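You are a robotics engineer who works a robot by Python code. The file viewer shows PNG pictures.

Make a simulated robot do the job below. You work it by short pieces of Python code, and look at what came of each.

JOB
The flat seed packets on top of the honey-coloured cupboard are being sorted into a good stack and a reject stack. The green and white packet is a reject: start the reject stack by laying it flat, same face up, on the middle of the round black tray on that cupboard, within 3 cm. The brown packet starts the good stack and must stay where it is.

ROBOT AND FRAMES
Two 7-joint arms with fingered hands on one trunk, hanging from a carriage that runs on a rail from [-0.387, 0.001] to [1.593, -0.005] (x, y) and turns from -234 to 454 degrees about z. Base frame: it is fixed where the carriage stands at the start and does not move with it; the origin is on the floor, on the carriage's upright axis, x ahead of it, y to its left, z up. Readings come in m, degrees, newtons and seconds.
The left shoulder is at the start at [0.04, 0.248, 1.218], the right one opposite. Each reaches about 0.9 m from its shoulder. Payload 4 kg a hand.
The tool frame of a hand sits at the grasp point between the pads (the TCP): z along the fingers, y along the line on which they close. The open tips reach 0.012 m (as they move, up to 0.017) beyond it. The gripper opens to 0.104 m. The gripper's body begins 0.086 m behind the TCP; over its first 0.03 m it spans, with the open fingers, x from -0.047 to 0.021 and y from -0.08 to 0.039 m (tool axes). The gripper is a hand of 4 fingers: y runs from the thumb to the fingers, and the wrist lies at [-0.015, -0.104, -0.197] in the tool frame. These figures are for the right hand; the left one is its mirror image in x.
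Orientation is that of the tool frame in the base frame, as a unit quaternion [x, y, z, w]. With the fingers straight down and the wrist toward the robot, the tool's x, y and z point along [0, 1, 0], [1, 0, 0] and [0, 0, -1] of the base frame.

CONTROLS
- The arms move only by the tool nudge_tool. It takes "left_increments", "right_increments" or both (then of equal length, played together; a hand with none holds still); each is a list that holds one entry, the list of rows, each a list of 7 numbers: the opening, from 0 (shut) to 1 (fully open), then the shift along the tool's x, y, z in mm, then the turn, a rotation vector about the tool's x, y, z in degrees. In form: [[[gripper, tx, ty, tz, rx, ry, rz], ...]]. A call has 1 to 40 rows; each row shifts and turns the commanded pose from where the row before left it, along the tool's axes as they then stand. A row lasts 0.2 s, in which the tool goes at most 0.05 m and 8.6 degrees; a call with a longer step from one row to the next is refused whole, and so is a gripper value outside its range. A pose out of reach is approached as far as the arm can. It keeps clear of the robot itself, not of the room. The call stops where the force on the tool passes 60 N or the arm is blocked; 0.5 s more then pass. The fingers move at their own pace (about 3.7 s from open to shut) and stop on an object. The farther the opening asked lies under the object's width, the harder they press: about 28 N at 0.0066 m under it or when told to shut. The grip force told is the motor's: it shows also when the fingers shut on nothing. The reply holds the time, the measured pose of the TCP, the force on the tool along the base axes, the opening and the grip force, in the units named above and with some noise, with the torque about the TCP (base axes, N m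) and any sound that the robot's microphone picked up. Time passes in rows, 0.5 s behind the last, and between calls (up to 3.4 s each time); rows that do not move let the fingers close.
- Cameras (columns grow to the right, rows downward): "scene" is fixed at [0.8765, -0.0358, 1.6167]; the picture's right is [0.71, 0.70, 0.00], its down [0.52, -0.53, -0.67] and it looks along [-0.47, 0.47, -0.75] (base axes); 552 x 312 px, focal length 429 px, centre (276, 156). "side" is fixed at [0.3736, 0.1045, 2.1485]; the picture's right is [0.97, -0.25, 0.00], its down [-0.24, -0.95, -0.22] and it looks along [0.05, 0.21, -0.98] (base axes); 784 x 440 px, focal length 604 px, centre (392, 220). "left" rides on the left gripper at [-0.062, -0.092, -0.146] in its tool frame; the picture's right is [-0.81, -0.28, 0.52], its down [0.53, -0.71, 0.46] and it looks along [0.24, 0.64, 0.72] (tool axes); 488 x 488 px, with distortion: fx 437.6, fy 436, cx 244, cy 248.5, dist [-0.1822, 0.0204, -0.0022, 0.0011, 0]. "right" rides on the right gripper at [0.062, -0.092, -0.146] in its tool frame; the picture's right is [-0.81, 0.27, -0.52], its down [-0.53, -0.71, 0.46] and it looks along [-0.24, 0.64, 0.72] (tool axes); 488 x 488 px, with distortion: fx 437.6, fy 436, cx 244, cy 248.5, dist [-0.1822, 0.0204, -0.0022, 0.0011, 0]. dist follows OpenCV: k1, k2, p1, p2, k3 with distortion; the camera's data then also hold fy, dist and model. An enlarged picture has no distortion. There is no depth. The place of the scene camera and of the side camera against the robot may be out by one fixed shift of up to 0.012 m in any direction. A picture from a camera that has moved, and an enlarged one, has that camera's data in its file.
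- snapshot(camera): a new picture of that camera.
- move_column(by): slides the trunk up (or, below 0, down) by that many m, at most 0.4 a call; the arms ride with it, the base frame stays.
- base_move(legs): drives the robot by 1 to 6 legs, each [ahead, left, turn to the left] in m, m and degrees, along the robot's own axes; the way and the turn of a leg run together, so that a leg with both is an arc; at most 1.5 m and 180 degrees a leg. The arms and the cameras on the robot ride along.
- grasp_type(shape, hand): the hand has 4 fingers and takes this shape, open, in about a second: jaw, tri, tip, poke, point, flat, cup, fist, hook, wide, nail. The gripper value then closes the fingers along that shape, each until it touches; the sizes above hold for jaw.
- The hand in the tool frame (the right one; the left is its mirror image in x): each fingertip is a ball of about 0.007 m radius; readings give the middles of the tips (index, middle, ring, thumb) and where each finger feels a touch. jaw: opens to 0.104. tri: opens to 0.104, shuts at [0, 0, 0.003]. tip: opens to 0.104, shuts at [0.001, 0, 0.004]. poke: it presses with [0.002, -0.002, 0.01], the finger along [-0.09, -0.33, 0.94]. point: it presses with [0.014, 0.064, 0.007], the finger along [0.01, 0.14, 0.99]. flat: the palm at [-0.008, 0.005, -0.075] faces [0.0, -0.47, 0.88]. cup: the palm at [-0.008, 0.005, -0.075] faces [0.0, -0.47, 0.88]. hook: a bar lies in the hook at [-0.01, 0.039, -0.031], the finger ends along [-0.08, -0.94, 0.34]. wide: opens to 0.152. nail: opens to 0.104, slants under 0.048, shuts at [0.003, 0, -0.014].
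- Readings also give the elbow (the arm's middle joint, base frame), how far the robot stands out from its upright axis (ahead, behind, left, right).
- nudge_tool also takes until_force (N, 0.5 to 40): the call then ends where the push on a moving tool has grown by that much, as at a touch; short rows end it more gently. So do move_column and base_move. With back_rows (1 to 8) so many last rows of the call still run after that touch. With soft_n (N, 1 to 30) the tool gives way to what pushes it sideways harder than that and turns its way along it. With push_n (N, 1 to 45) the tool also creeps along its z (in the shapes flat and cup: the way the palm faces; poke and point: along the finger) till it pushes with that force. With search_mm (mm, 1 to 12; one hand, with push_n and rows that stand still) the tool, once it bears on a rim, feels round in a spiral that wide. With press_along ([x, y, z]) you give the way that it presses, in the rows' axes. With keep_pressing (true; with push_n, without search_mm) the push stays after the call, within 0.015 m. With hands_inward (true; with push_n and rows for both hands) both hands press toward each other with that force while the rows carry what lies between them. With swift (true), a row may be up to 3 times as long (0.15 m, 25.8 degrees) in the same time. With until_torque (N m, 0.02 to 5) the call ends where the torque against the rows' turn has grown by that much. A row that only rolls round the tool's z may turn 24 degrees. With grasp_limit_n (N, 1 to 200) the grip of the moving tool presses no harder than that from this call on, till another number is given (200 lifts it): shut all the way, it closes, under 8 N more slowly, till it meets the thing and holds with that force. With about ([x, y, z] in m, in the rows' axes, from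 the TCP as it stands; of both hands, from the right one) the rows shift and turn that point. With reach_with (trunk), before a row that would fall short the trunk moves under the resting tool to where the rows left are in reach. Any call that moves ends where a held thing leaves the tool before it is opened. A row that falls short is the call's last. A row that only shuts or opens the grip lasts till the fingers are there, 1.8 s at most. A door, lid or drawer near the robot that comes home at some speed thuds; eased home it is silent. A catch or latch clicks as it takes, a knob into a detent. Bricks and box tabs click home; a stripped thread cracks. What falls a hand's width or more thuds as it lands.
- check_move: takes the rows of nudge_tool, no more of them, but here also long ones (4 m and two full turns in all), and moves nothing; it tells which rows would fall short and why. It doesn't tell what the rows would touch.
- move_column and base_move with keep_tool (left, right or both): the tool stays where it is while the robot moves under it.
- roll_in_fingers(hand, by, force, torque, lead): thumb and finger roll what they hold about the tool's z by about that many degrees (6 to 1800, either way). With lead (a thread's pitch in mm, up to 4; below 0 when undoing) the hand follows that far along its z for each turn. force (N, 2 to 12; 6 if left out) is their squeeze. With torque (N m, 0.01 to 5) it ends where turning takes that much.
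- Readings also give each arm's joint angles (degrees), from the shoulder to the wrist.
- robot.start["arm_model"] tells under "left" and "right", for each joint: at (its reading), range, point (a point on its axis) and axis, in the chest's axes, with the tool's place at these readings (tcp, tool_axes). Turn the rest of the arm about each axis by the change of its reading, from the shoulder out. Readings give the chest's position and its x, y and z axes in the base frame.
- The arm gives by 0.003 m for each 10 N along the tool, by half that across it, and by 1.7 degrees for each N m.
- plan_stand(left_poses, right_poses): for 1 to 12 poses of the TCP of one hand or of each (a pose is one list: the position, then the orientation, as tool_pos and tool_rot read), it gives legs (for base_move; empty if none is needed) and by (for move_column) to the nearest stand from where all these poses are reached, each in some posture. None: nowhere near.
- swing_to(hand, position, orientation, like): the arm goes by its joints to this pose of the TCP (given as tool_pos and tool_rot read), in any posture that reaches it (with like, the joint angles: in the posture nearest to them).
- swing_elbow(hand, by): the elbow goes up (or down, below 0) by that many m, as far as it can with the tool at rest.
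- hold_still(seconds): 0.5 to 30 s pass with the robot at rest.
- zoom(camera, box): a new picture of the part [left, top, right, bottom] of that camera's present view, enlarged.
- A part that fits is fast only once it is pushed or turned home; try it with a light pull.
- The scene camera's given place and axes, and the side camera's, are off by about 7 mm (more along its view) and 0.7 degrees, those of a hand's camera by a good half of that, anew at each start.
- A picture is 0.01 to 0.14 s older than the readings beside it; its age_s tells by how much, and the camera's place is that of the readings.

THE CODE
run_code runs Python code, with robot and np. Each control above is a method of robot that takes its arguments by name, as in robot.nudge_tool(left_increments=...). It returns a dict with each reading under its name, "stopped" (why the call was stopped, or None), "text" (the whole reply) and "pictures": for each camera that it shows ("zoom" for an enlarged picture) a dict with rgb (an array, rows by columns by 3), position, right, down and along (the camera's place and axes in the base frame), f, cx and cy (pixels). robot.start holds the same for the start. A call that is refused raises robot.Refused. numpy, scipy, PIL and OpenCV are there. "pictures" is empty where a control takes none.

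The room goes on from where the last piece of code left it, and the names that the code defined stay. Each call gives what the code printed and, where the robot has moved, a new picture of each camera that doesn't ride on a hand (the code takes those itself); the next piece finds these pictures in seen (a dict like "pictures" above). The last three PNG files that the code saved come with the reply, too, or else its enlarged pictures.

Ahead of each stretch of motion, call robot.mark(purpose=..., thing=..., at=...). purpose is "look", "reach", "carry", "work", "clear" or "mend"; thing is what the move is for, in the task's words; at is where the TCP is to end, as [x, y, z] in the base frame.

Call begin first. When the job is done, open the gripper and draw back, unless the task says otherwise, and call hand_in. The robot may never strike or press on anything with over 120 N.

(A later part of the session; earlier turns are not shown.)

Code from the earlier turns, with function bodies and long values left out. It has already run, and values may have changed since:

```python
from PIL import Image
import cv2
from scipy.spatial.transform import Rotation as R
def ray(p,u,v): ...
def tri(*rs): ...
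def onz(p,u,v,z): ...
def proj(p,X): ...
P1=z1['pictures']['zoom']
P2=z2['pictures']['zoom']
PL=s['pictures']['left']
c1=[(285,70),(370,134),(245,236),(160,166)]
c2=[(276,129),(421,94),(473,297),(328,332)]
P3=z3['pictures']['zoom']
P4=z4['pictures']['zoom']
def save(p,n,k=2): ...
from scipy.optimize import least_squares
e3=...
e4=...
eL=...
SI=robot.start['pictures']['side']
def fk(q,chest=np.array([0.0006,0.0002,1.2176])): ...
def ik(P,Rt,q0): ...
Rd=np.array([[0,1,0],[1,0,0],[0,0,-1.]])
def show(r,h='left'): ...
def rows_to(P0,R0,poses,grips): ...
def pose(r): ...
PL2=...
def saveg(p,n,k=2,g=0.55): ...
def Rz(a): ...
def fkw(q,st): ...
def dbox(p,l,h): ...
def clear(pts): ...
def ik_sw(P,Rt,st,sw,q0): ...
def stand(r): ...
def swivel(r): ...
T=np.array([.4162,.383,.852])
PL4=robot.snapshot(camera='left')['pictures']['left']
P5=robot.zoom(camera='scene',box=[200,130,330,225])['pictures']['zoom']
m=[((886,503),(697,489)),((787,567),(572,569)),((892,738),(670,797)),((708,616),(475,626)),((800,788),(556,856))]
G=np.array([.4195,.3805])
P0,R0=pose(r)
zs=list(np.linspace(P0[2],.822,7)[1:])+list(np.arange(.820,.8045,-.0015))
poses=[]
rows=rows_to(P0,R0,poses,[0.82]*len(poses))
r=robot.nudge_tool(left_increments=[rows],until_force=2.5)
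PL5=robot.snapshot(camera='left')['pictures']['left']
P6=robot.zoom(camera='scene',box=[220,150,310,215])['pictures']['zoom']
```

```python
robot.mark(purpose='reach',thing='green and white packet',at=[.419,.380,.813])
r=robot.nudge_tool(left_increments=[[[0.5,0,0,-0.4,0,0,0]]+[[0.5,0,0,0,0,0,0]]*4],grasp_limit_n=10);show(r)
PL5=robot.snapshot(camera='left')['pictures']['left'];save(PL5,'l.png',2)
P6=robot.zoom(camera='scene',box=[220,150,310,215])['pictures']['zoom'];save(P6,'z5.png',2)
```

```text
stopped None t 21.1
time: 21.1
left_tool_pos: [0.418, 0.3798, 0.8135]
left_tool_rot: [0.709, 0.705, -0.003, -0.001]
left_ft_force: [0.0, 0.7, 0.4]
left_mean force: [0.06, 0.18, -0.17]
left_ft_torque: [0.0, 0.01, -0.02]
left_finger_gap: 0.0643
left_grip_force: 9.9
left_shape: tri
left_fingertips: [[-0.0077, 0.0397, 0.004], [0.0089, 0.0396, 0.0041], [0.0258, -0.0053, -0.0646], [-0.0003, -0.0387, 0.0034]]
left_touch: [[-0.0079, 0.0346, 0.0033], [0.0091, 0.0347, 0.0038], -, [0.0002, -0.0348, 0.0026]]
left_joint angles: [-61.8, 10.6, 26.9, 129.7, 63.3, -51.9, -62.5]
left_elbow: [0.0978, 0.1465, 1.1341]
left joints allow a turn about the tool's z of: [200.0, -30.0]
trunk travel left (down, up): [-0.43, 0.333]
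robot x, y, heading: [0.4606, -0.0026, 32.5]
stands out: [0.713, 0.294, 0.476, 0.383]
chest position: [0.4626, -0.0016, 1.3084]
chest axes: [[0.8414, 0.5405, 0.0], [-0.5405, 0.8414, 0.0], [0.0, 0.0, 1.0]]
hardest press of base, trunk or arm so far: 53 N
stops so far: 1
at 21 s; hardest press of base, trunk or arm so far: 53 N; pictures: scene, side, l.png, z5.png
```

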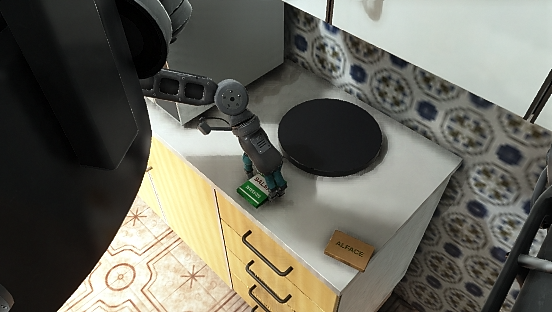

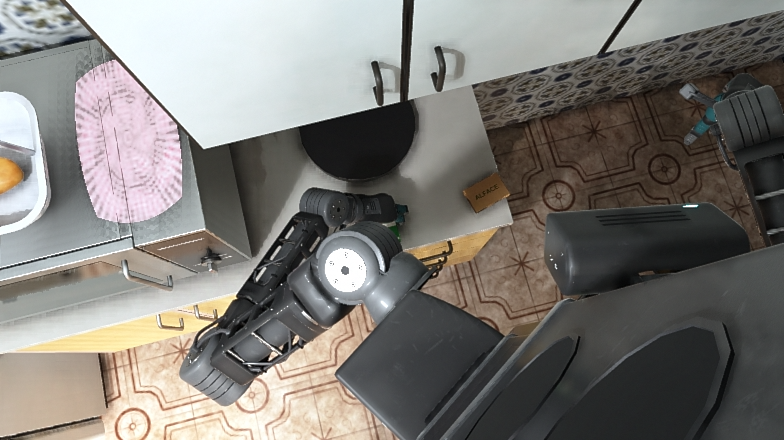

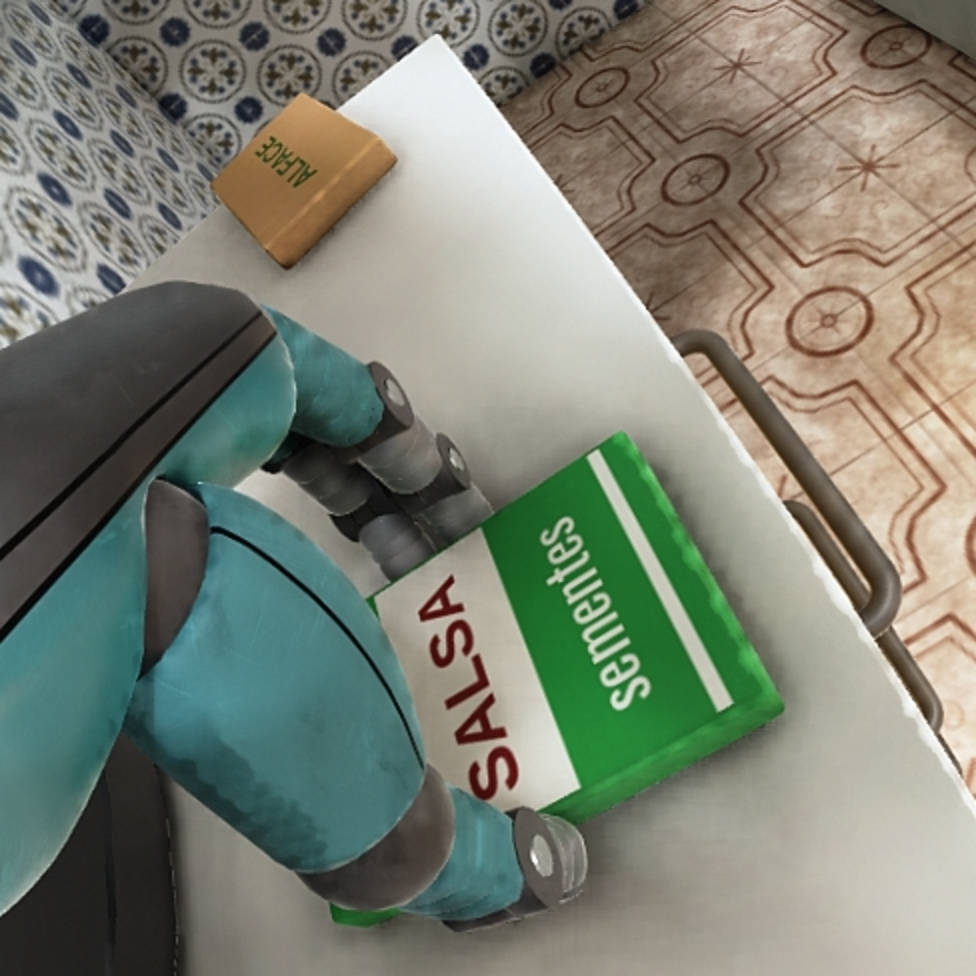

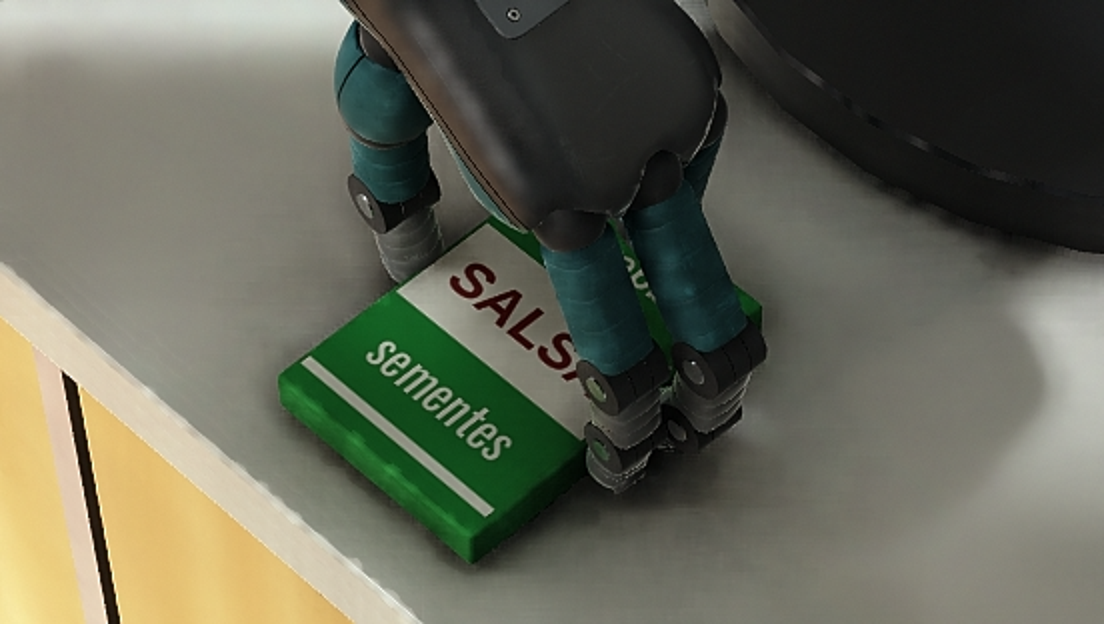

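```python
st=stand(r);qg=np.array(r['left_joint angles'])
print(fkw(qg,st)[0])
qa,_=ik_sw(np.array([.418,.38,.875]),Rd,st,('sw',71),qg);print(qa)
for yaw in (0,10,20,30):
  for sw in (10,20,30,40):
    qb,e=ik_sw(np.array([.422,.620,.875]),Rz(yaw)@Rd,st,('sw',sw),np.array([0,5,50,105,40,-100,-80.]))
    Z=[];tl=[];cl=[];X=[]
    for s_ in np.linspace(0,1,15):
        p,Rm,pts=fkw(qa+(qb-qa)*s_,st);Z.append(p[2]);X.append(p[0]);tl.append(np.degrees(np.arccos(min(1,-Rm[2,2]))));cl.append(clear(pts))
    print(yaw,sw,qb.round(0),round(e,1),'z',np.round([min(Z),max(Z)],3),'x',np.round([min(X),max(X)],3),'tilt',round(max(tl),1),np.min(cl,0).round(3))
# tray again, now seen whole; camera offsets taken from the fingertips and the packet
P7=robot.zoom(camera='side',box=[280,80,440,195])['pictures']['zoom'];save(P7,'z4.png',1)
for n,p,cs in (('scene',P1,c1),('side',P2,c2)):
    print(n,np.mean([onz(p,u,v,.812) for u,v in cs],0))
for z in (0.818,0.822):
    for n,p,e in (('scene',P3,e3),('side',P4,e4),('left',PL,eL)):
        pts=np.array([onz(p,u,v,z)[:2] for u,v in e])
        print(z,n,least_squares(lambda c:np.linalg.norm(pts-c[:2],axis=1)-c[2],[.4,.6,.12]).x)
X=onz(P3,550/2,538/2,.825)
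for h in (.015,.02,.025):print(h,proj(P3,X-[0,0,h])*2)
```

```text
[0.4191 0.3819 0.8137]
[-66.       8.6727  33.2411 139.7468  65.2132 -57.1827 -58.0303]
0 10 [  -5.    9.   59.  103.   47. -103.  -77.] 0.0 z [0.857 0.875] x [0.402 0.422] tilt 9.1 [0.109 0.161]
0 20 [-11.  14.  54. 103.  55. -97. -73.] 0.0 z [0.853 0.875] x [0.408 0.422] tilt 6.4 [0.102 0.161]
0 30 [-18.  19.  50. 103.  62. -91. -69.] 0.0 z [0.85  0.875] x [0.412 0.422] tilt 4.3 [0.092 0.161]
0 40 [-24.  24.  46. 103.  68. -84. -66.] 0.0 z [0.847 0.875] x [0.414 0.422] tilt 2.8 [0.077 0.161]
10 10 [ -6.   6.  59. 106.  46. -98. -70.] 0.0 z [0.862 0.875] x [0.404 0.422] tilt 8.7 [0.112 0.16 ]
10 20 [-13.  11.  54. 106.  52. -92. -65.] 0.0 z [0.858 0.875] x [0.411 0.422] tilt 6.2 [0.106 0.161]
10 30 [-20.  16.  50. 106.  59. -86. -60.] 0.0 z [0.855 0.875] x [0.414 0.422] tilt 4.1 [0.096 0.161]
10 40 [-26.  22.  47. 106.  65. -79. -57.] 0.0 z [0.852 0.875] x [0.416 0.422] tilt 2.6 [0.08  0.161]
20 10 [ -8.   4.  59. 110.  43. -93. -62.] 0.0 z [0.866 0.875] x [0.407 0.422] tilt 8.6 [0.115 0.159]
20 20 [-15.   8.  54. 110.  49. -87. -56.] 0.0 z [0.862 0.875] x [0.413 0.422] tilt 6.0 [0.11  0.161]
20 30 [-22.  14.  50. 110.  55. -81. -51.] 0.0 z [0.858 0.875] x [0.416 0.422] tilt 4.0 [0.101 0.161]
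20 40 [-28.  19.  47. 110.  60. -74. -47.] 0.0 z [0.856 0.875] x [0.417 0.422] tilt 2.5 [0.085 0.161]
30 10 [ -9.   1.  58. 113.  39. -87. -53.] 0.0 z [0.869 0.875] x [0.41  0.422] tilt 8.4 [0.118 0.158]
30 20 [-16.   6.  54. 113.  45. -82. -47.] 0.0 z [0.865 0.875] x [0.415 0.422] tilt 5.9 [0.114 0.161]
30 30 [-23.  11.  50. 113.  50. -76. -41.] 0.0 z [0.861 0.875] x [0.418 0.422] tilt 4.0 [0.106 0.161]
30 40 [-30.  17.  46. 113.  54. -70. -36.] 0.0 z [0.858 0.875] x [0.418 0.422] tilt 2.6 [0.091 0.161]
scene [0.4152 0.3854 0.812 ]
side [0.4226 0.3896 0.812 ]
0.818 scene [0.4155 0.6316 0.1359]
0.818 side [0.4267 0.6304 0.1344]
0.818 left [0.4232 0.6252 0.1366]
0.822 scene [0.4178 0.6283 0.1352]
0.822 side [0.4265 0.6289 0.134 ]
0.822 left [0.4213 0.6228 0.1347]
0.015 [546.2946 562.7527]
0.02 [545.1117 570.8608]
0.025 [543.9371 578.9113]
at 21 s; hardest press of base, trunk or arm so far: 53 N; pictures: z4.png
```

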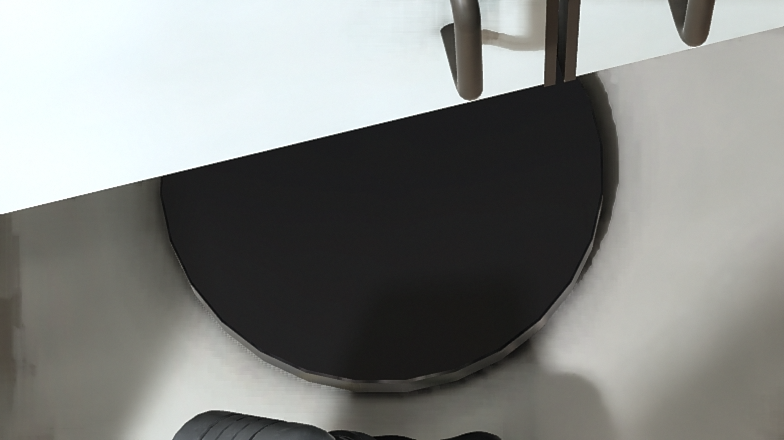

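```python
robot.mark(purpose='carry',thing='green and white packet',at=[.4225,.621,.836])
rows=[[0.5,dx,0,-dz,0,0,0] for dx,dz in ((0,4),(0,9),(1,14),(3,16),(5,14),(6,8))]
c=robot.check_move(left_increments=[rows]);print(c['text'])
if 'every row is in reach' in c['text']:
    r=robot.nudge_tool(left_increments=[rows]);show(r);print(swivel(r))
    PL6=robot.snapshot(camera='left')['pictures']['left'];save(PL6,'l.png',2)
```

```text
every row is in reach
left fingertips at the last pose, as now bent (base frame): [[0.459, 0.387, 0.874], [0.459, 0.404, 0.874], [0.413, 0.42, 0.942], [0.38, 0.395, 0.875]]
stopped None t 22.7
time: 22.7
left_tool_pos: [0.4183, 0.3947, 0.8781]
left_tool_rot: [0.71, 0.705, -0.002, -0.001]
left_ft_force: [0.5, 0.5, -0.5]
left_ft_torque: [0.03, 0.01, 0.0]
left_finger_gap: 0.0643
left_grip_force: 10.3
left_shape: tri
left_fingertips: [[-0.0077, 0.0397, 0.004], [0.0089, 0.0396, 0.0041], [0.0246, -0.005, -0.0649], [-0.0003, -0.0387, 0.0034]]
left_touch: [[-0.0082, 0.0351, 0.0039], [0.0088, 0.0343, 0.0035], -, [-0.0011, -0.0345, 0.0024]]
left_joint angles: [-65.1, 12.9, 34.9, 138.3, 67.4, -57.4, -56.1]
left_elbow: [0.082, 0.1554, 1.1565]
left joints allow a turn about the tool's z of: [200.0, -30.0]
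trunk travel left (down, up): [-0.43, 0.333]
robot x, y, heading: [0.4606, -0.0026, 32.5]
stands out: [0.713, 0.3, 0.488, 0.383]
chest position: [0.4625, -0.0015, 1.3084]
chest axes: [[0.8414, 0.5405, 0.0], [-0.5405, 0.8414, 0.0001], [0.0001, -0.0001, 1.0]]
hardest press of base, trunk or arm so far: 53 N
stops so far: 1
(np.float64(71.1), array([0.108, 0.171]))
at 23 s; hardest press of base, trunk or arm so far: 53 N; pictures: scene, side, l.png
```

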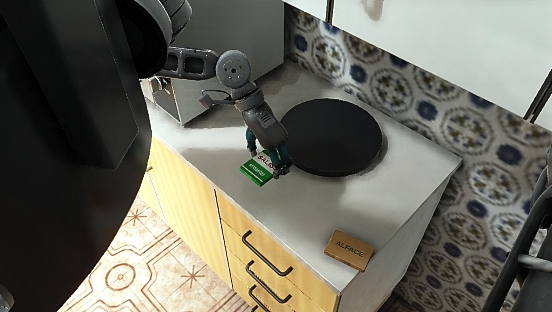

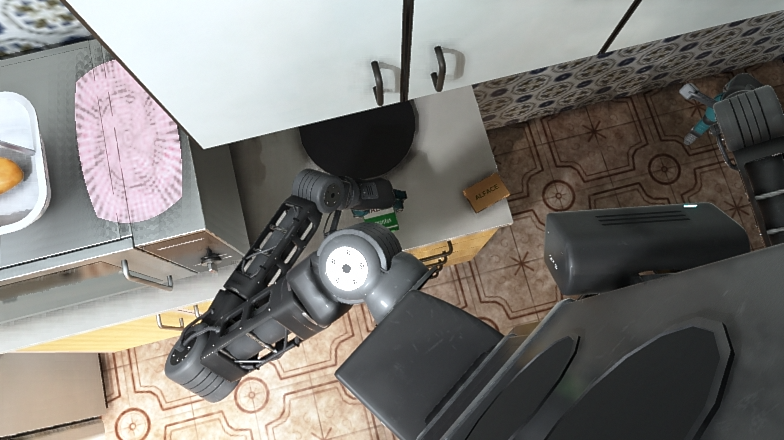

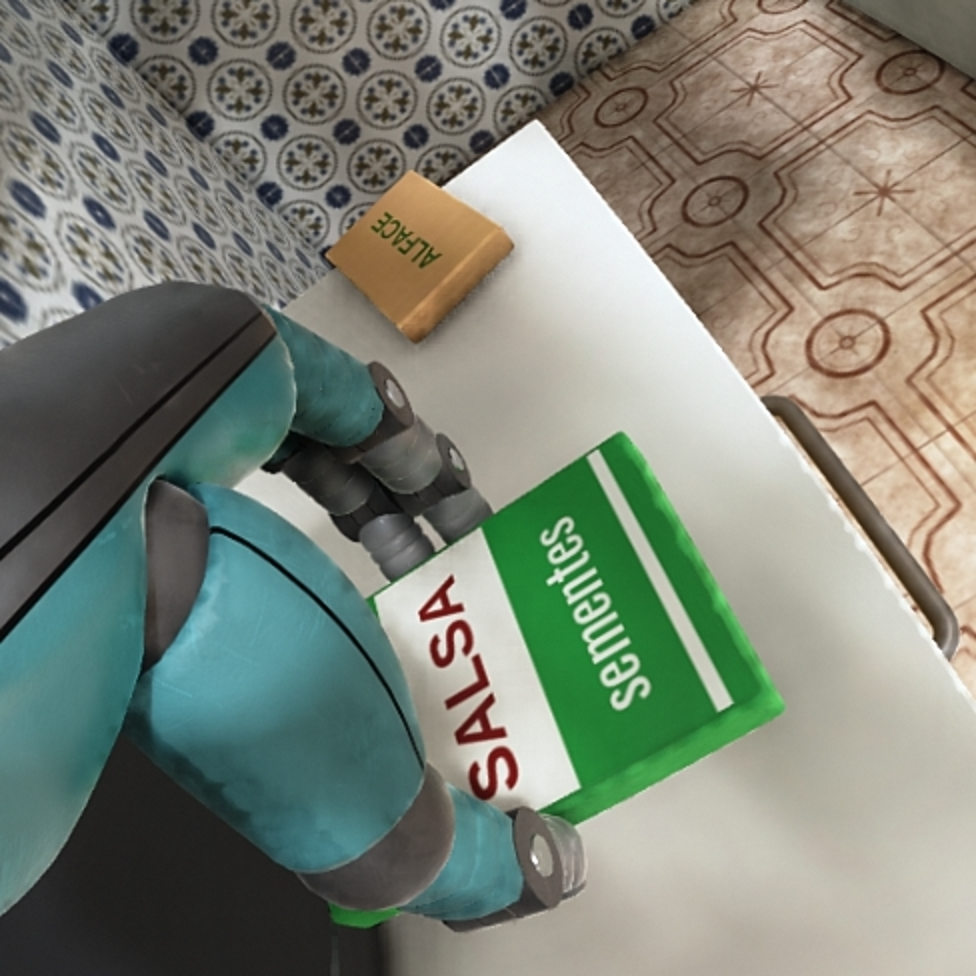

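```python
st=stand(r);qa=np.array(r['left_joint angles'])
Rp=Rz(20)@Rd;TP=np.array([.4225,.621,.870])
qb,e=ik_sw(TP,Rp,st,('sw',15),np.array([0,5,50,105,40,-100,-80.]))
Z=[];cl=[]
for s_ in np.linspace(0,1,15):
    p,Rm,pts=fkw(qa+(qb-qa)*s_,st);Z.append(p[2]);cl.append(min(clear(pts)))
print(qb,min(Z),min(cl))
assert min(Z)>.855 and min(cl)>.095
robot.mark(purpose='carry',thing='green and white packet',at=TP.tolist())
r=robot.swing_to(hand='left',position=TP.tolist(),orientation=R.from_matrix(Rp).as_quat().tolist(),like=qb.tolist());show(r);print(swivel(r))
PL7=robot.snapshot(camera='left')['pictures']['left'];save(PL7,'l.png',2)
P8=robot.zoom(camera='scene',box=[260,85,400,185])['pictures']['zoom'];save(P8,'z3.png')
```

```text
[-11.1775   5.8849  56.3677 109.1736  45.9449 -89.3022 -59.2133] 0.8698270046440117 0.1008223655027023
stopped None t 25.2
time: 25.2
left_tool_pos: [0.4228, 0.6214, 0.87]
left_tool_rot: [0.574, 0.819, 0.0, -0.001]
left_ft_force: [0.8, -0.3, -0.2]
left_ft_torque: [0.02, 0.0, -0.01]
left_finger_gap: 0.0642
left_grip_force: 9.9
left_shape: tri
left_fingertips: [[-0.0077, 0.0397, 0.004], [0.0089, 0.0396, 0.0041], [0.0246, -0.005, -0.0649], [-0.0003, -0.0387, 0.0034]]
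left_touch: [[-0.0082, 0.0352, 0.0039], [0.009, 0.0351, 0.0042], -, [0.0005, -0.0339, 0.0035]]
left_joint angles: [-12.4, 7.3, 55.2, 108.6, 47.2, -88.2, -58.3]
left_elbow: [0.2857, 0.2571, 0.9928]
trunk travel left (down, up): [-0.43, 0.333]
robot x, y, heading: [0.4605, -0.0026, 32.5]
stands out: [0.713, 0.094, 0.642, 0.383]
chest position: [0.4625, -0.0017, 1.3086]
chest axes: [[0.8414, 0.5405, -0.0001], [-0.5405, 0.8414, -0.0001], [0.0, 0.0001, 1.0]]
hardest press of base, trunk or arm so far: 53 N
stops so far: 1
(np.float64(17.1), array([0.167, 0.166]))
at 25 s; hardest press of base, trunk or arm so far: 53 N; pictures: scene, side, l.png, z3.png
```

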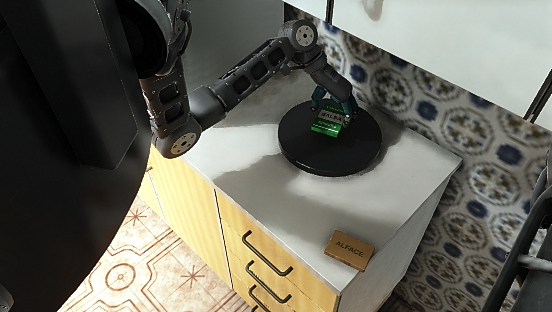

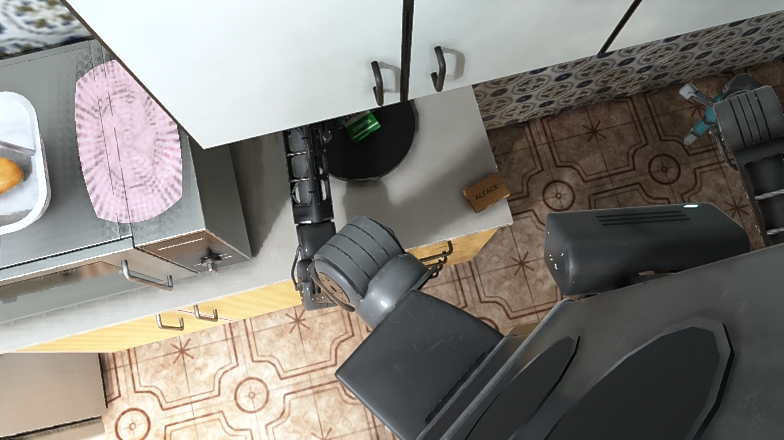

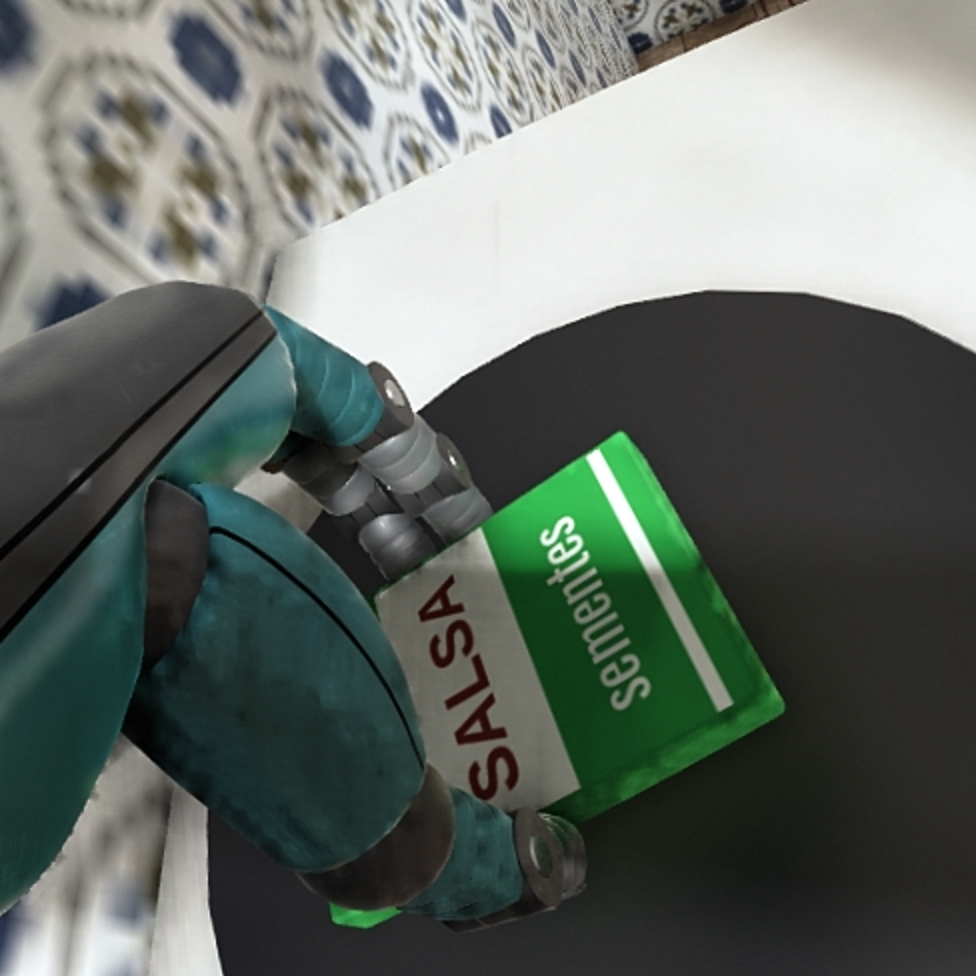

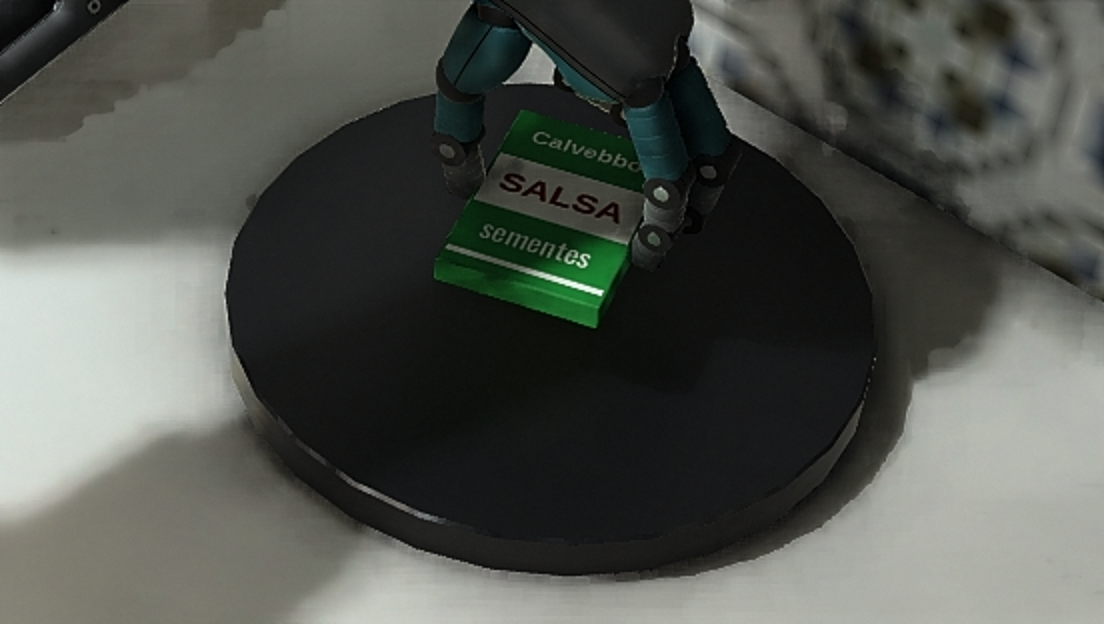

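```python
robot.mark(purpose='carry',thing='green and white packet',at=[.4228,.6214,.835])
rows=[[0.5,0,0,d,0,0,0] for d in [5]*5+[3,2]+[1.5]*9]
r=robot.nudge_tool(left_increments=[rows],until_force=2.5);show(r);print(swivel(r))
PL8=robot.snapshot(camera='left')['pictures']['left'];save(PL8,'l.png',2)
P8=robot.zoom(camera='scene',box=[260,85,400,185])['pictures']['zoom'];save(P8,'z3.png')
```

```text
stopped stopped in row 14 (left hand): the force on the tool changed by as much as was asked; the commanded pose now lies on the row's line, as far along as the tool got t 28.4
time: 28.4
left_tool_pos: [0.4232, 0.6215, 0.8346]
left_tool_rot: [0.575, 0.818, 0.0, -0.001]
left_ft_force: [-0.6, -0.1, 0.1]
left_ft_torque: [0.01, -0.01, -0.03]
left_finger_gap: 0.0636
left_grip_force: 9.9
left_shape: tri
left_fingertips: [[-0.0095, 0.0401, 0.0042], [0.0089, 0.0396, 0.0041], [0.0257, -0.0048, -0.0651], [-0.0011, -0.0395, 0.004]]
left_touch: [[-0.0099, 0.0353, 0.0038], [0.0103, 0.0353, 0.0043], -, [-0.0012, -0.0346, 0.0032]]
left_joint angles: [-20.7, 12.6, 48.2, 104.1, 53.8, -76.4, -55.7]
left_elbow: [0.235, 0.2576, 1.0102]
left joints allow a turn about the tool's z of: [160.0, -60.0]
trunk travel left (down, up): [-0.43, 0.333]
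robot x, y, heading: [0.4606, -0.0026, 32.5]
stands out: [0.713, 0.126, 0.641, 0.383]
chest position: [0.4626, -0.0015, 1.3085]
chest axes: [[0.8414, 0.5405, 0.0], [-0.5405, 0.8414, 0.0001], [0.0, -0.0001, 1.0]]
hardest press of base, trunk or arm so far: 53 N
stops so far: 1
stopped in row 14 (left hand): the force on the tool changed by as much as was asked; the commanded pose now lies on the row's line, as far along as the tool got
(np.float64(29.8), array([0.131, 0.201]))
at 28 s; hardest press of base, trunk or arm so far: 53 N; pictures: scene, side, l.png, z3.png
```

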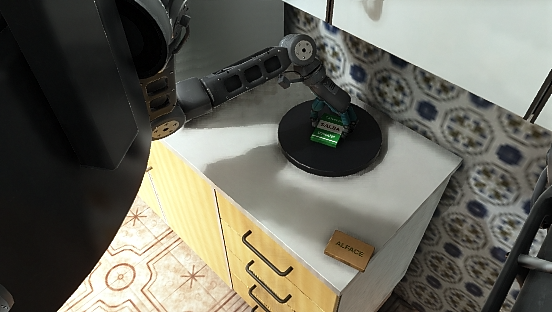

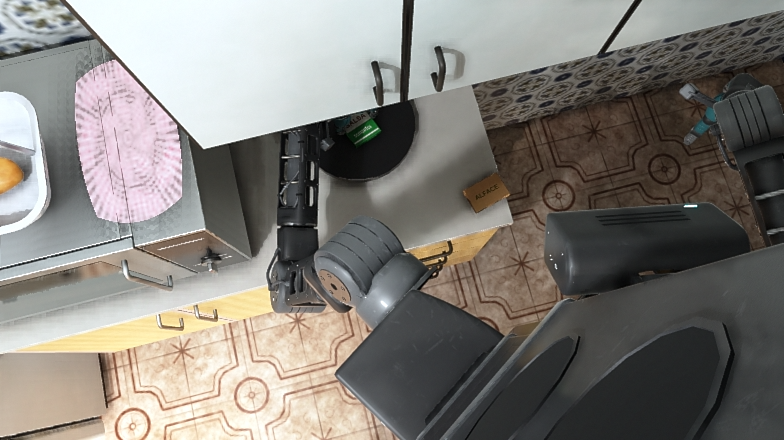

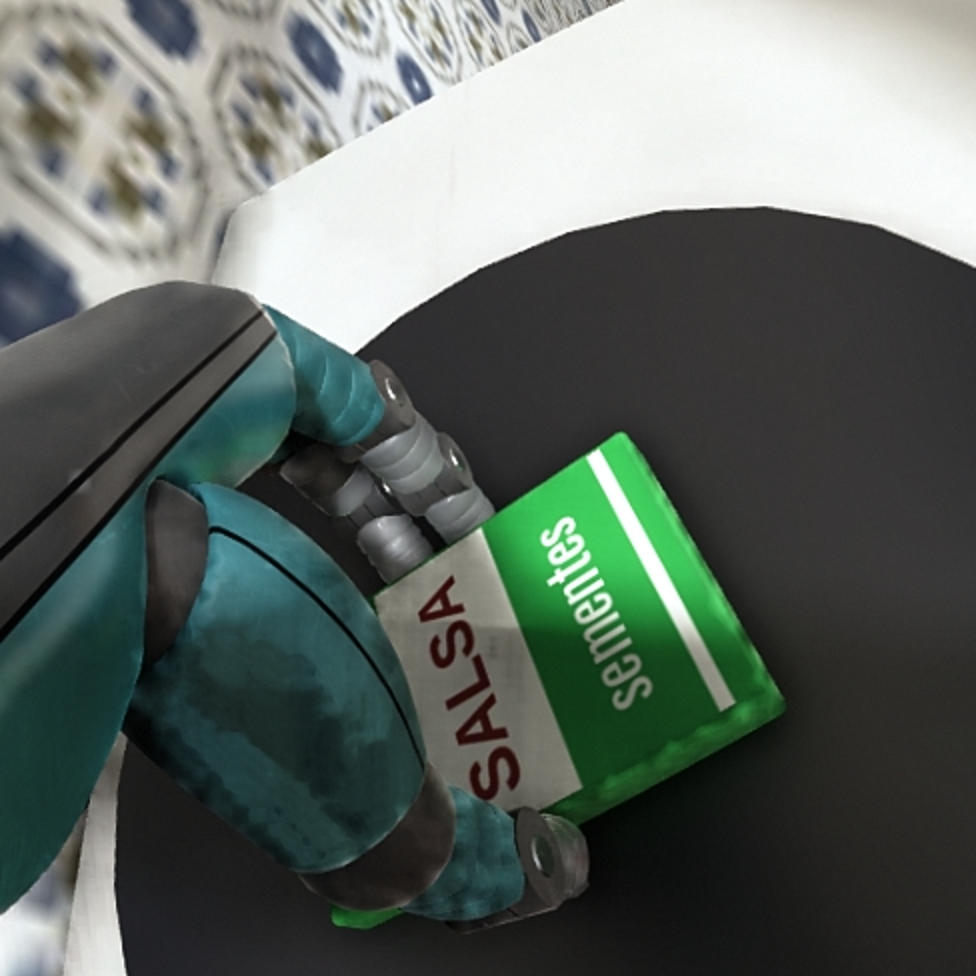

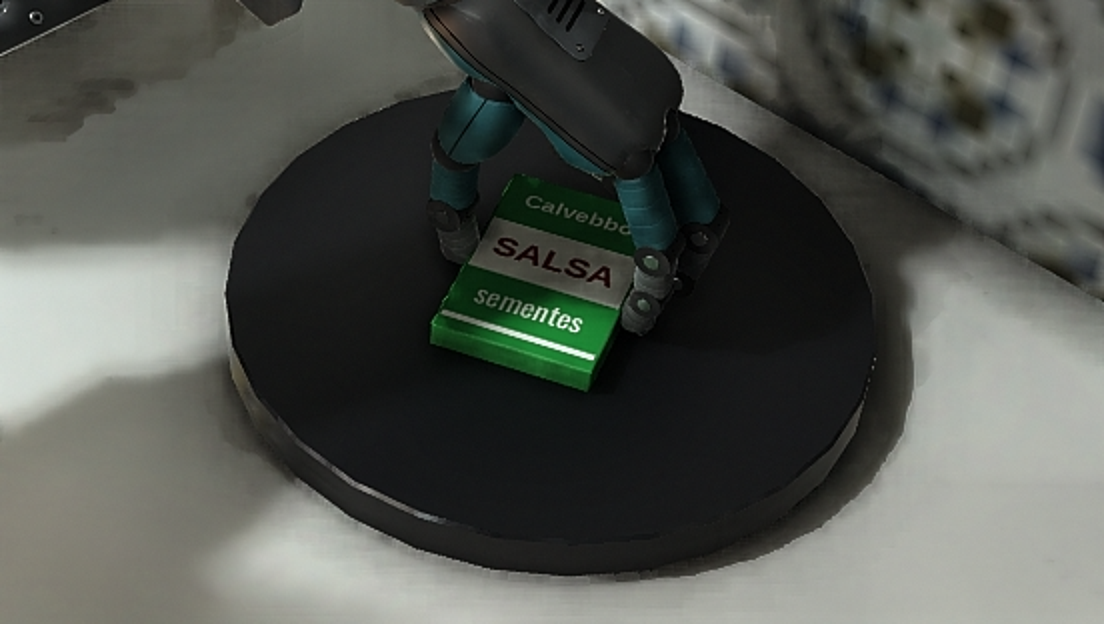

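```python
P0,R0=pose(r);st=stand(r)
E=np.array([.52,.53,.935]);C1=P0+[0,0,.07];C2=P0+[.02,-.02,.095]
n=9
ss=[(1-np.cos(np.pi*i/n))/2 for i in range(1,n+1)]
poses=[((1-s)**3*P0+3*s*(1-s)**2*C1+3*s*s*(1-s)*C2+s**3*E,R0) for s in ss]
worst={}
for sw in (15,30,45,60):
    q=np.array(r['left_joint angles']);o=[]
    for P,Rt in poses:
        q,e=ik_sw(P,Rt,st,('sw',sw),q);o.append(min(clear(fkw(q,st)[2])))
    print(sw,np.round(o,3));worst[sw]=min(o)
rows=[[0.82,0,0,0,0,0,0]]+rows_to(P0,R0,poses,[1.0]*n)
c=robot.check_move(left_increments=[rows]);print(c['text'])
if 'every row is in reach' in c['text'] and worst[45]>.07:
    robot.mark(purpose='clear',thing='green and white packet',at=E.tolist())
    r=robot.nudge_tool(left_increments=[rows]);show(r);print(swivel(r))
    P9=robot.zoom(camera='scene',box=[260,85,400,185])['pictures']['zoom'];save(P9,'z3.png')
    P10=robot.zoom(camera='side',box=[280,80,440,195])['pictures']['zoom'];save(P10,'z4.png',1)
```

```text
15 [0.176 0.176 0.156 0.135 0.119 0.109 0.103 0.101 0.101]
30 [0.129 0.127 0.126 0.126 0.119 0.109 0.103 0.101 0.101]
45 [0.084 0.081 0.078 0.078 0.08  0.084 0.088 0.09  0.091]
60 [0.042 0.039 0.036 0.035 0.036 0.038 0.04  0.04  0.039]
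every row is in reach
left fingertips at the last pose, as now bent (base frame): [[0.56, 0.535, 0.93], [0.554, 0.552, 0.93], [0.507, 0.553, 0.999], [0.483, 0.516, 0.931]]
stopped None t 31.6
time: 31.6
left_tool_pos: [0.5183, 0.5309, 0.9339]
left_tool_rot: [0.574, 0.819, 0.0, -0.001]
left_ft_force: [0.0, 0.3, -0.4]
left_ft_torque: [0.0, -0.03, 0.01]
left_finger_gap: 0.0963
left_grip_force: 0.1
left_shape: tri
left_fingertips: [[-0.0089, 0.0582, 0.0032], [0.0081, 0.059, 0.0039], [0.0252, -0.0068, -0.0557], [-0.0001, -0.0593, 0.0007]]
left_joint angles: [-26.8, 13.4, 35.8, 131.3, 45.7, -80.4, -28.1]
left_elbow: [0.2099, 0.2446, 1.02]
left joints allow a turn about the tool's z of: [200.0, -60.0]
trunk travel left (down, up): [-0.43, 0.333]
robot x, y, heading: [0.4606, -0.0026, 32.5]
stands out: [0.713, 0.152, 0.507, 0.383]
chest position: [0.4626, -0.0014, 1.3087]
chest axes: [[0.8414, 0.5405, 0.0001], [-0.5405, 0.8414, 0.0001], [-0.0001, -0.0002, 1.0]]
hardest press of base, trunk or arm so far: 53 N
stops so far: 1
(np.float64(30.5), array([0.146, 0.102]))
at 32 s; hardest press of base, trunk or arm so far: 53 N; pictures: scene, side, z3.png, z4.png
```

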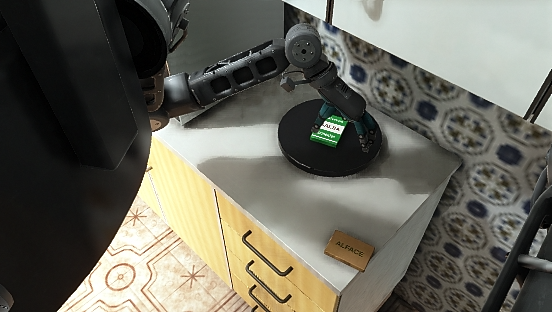

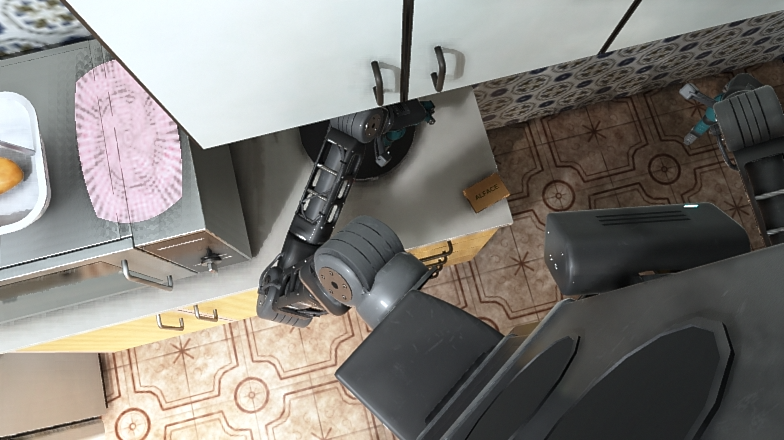

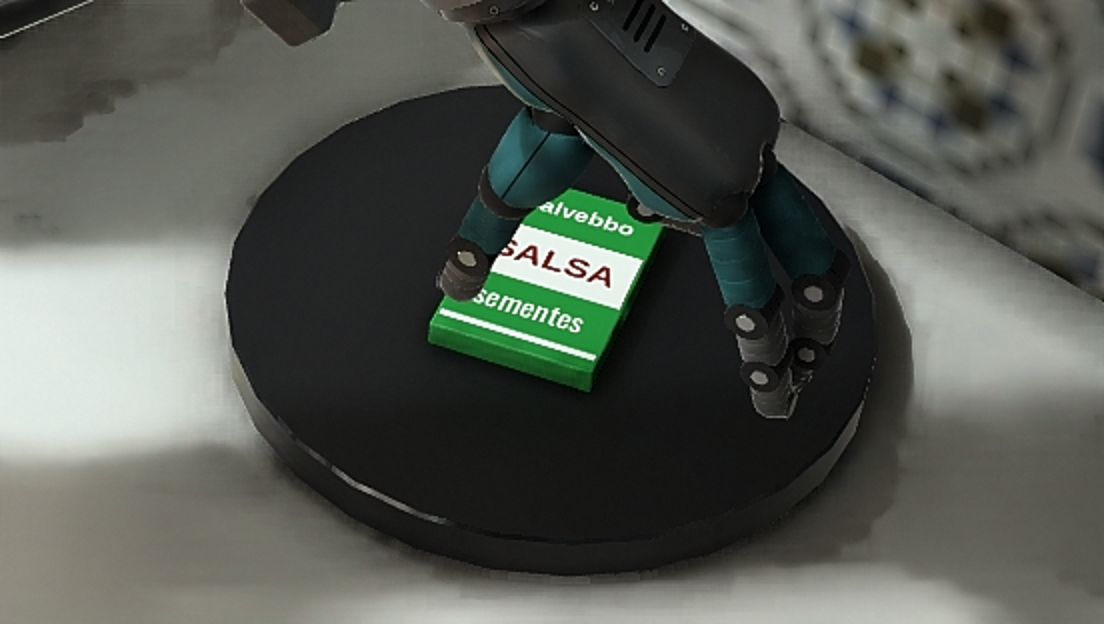

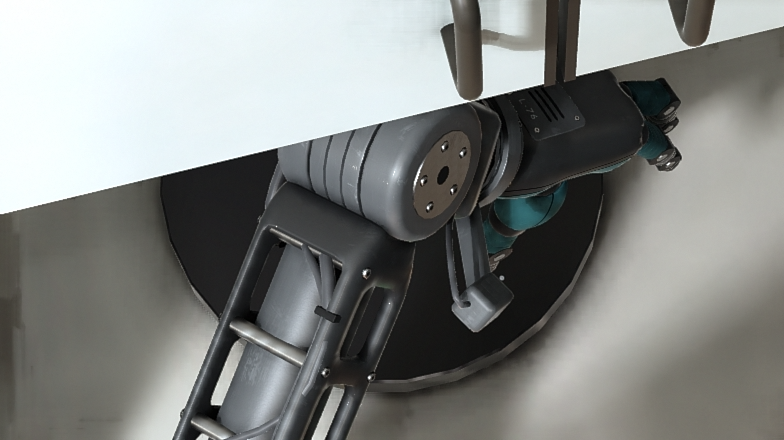

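```python
pc=(onz(P9,430/2,319/2,.834)+onz(P9,664/2,217/2,.834))/2
pts=np.array([onz(P3,u,v,.822)[:2] for u,v in e3]);tc=least_squares(lambda c:np.linalg.norm(pts-c[:2],axis=1)-c[2],[.4,.6,.12]).x
print('packet',pc,'tray',tc,'offset',np.linalg.norm(pc[:2]-tc[:2]))
b=cv2.cvtColor(seen['side']['rgb'],cv2.COLOR_RGB2GRAY).astype(np.float32);a=cv2.cvtColor(SI['rgb'],cv2.COLOR_RGB2GRAY).astype(np.float32)
print('microwave',cv2.phaseCorrelate(a[150:250,0:215].copy(),b[150:250,0:215].copy()))
print('brown',cv2.phaseCorrelate(a[168:218,458:516].copy(),b[168:218,458:516].copy()))
Pb2=robot.zoom(camera='side',box=[170,205,320,335])['pictures']['zoom'];saveg(Pb2,'b.png',1)
k=np.vstack([np.hstack([p['rgb'][235:285,180:240],p['rgb'][168:218,458:518]]) for p in (SI,seen['side'])])
Image.fromarray(k).resize((840,700),Image.BICUBIC).save('cmp.png')
```

```text
packet [0.4146 0.6296 0.834 ] tray [0.4178 0.6283 0.1352] offset 0.0034470339256355985
microwave ((0.01735195597760253, -0.012850321214678218), 1.004451008549443)
brown ((-0.17963060103859618, 0.02358399539127376), 0.679513221025467)
at 34 s; hardest press of base, trunk or arm so far: 53 N; pictures: b.png, cmp.png
```

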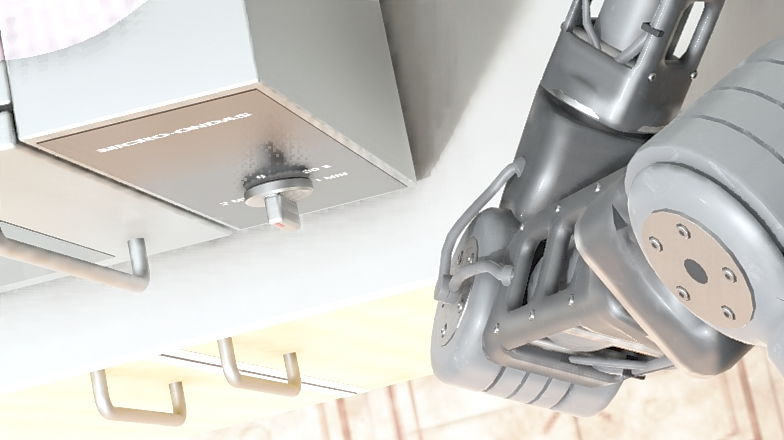

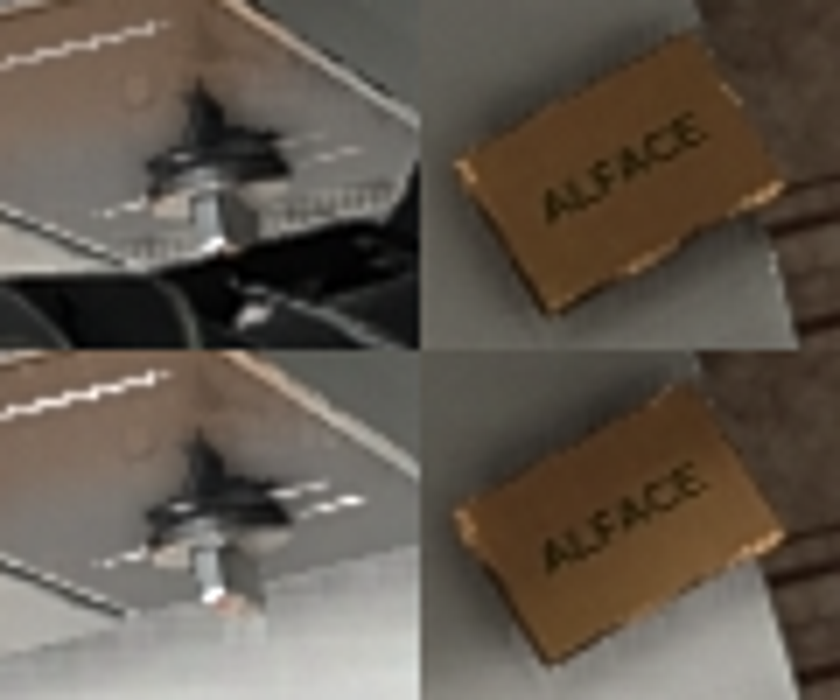

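Request:
hand_in()

```text
Handed in.
```

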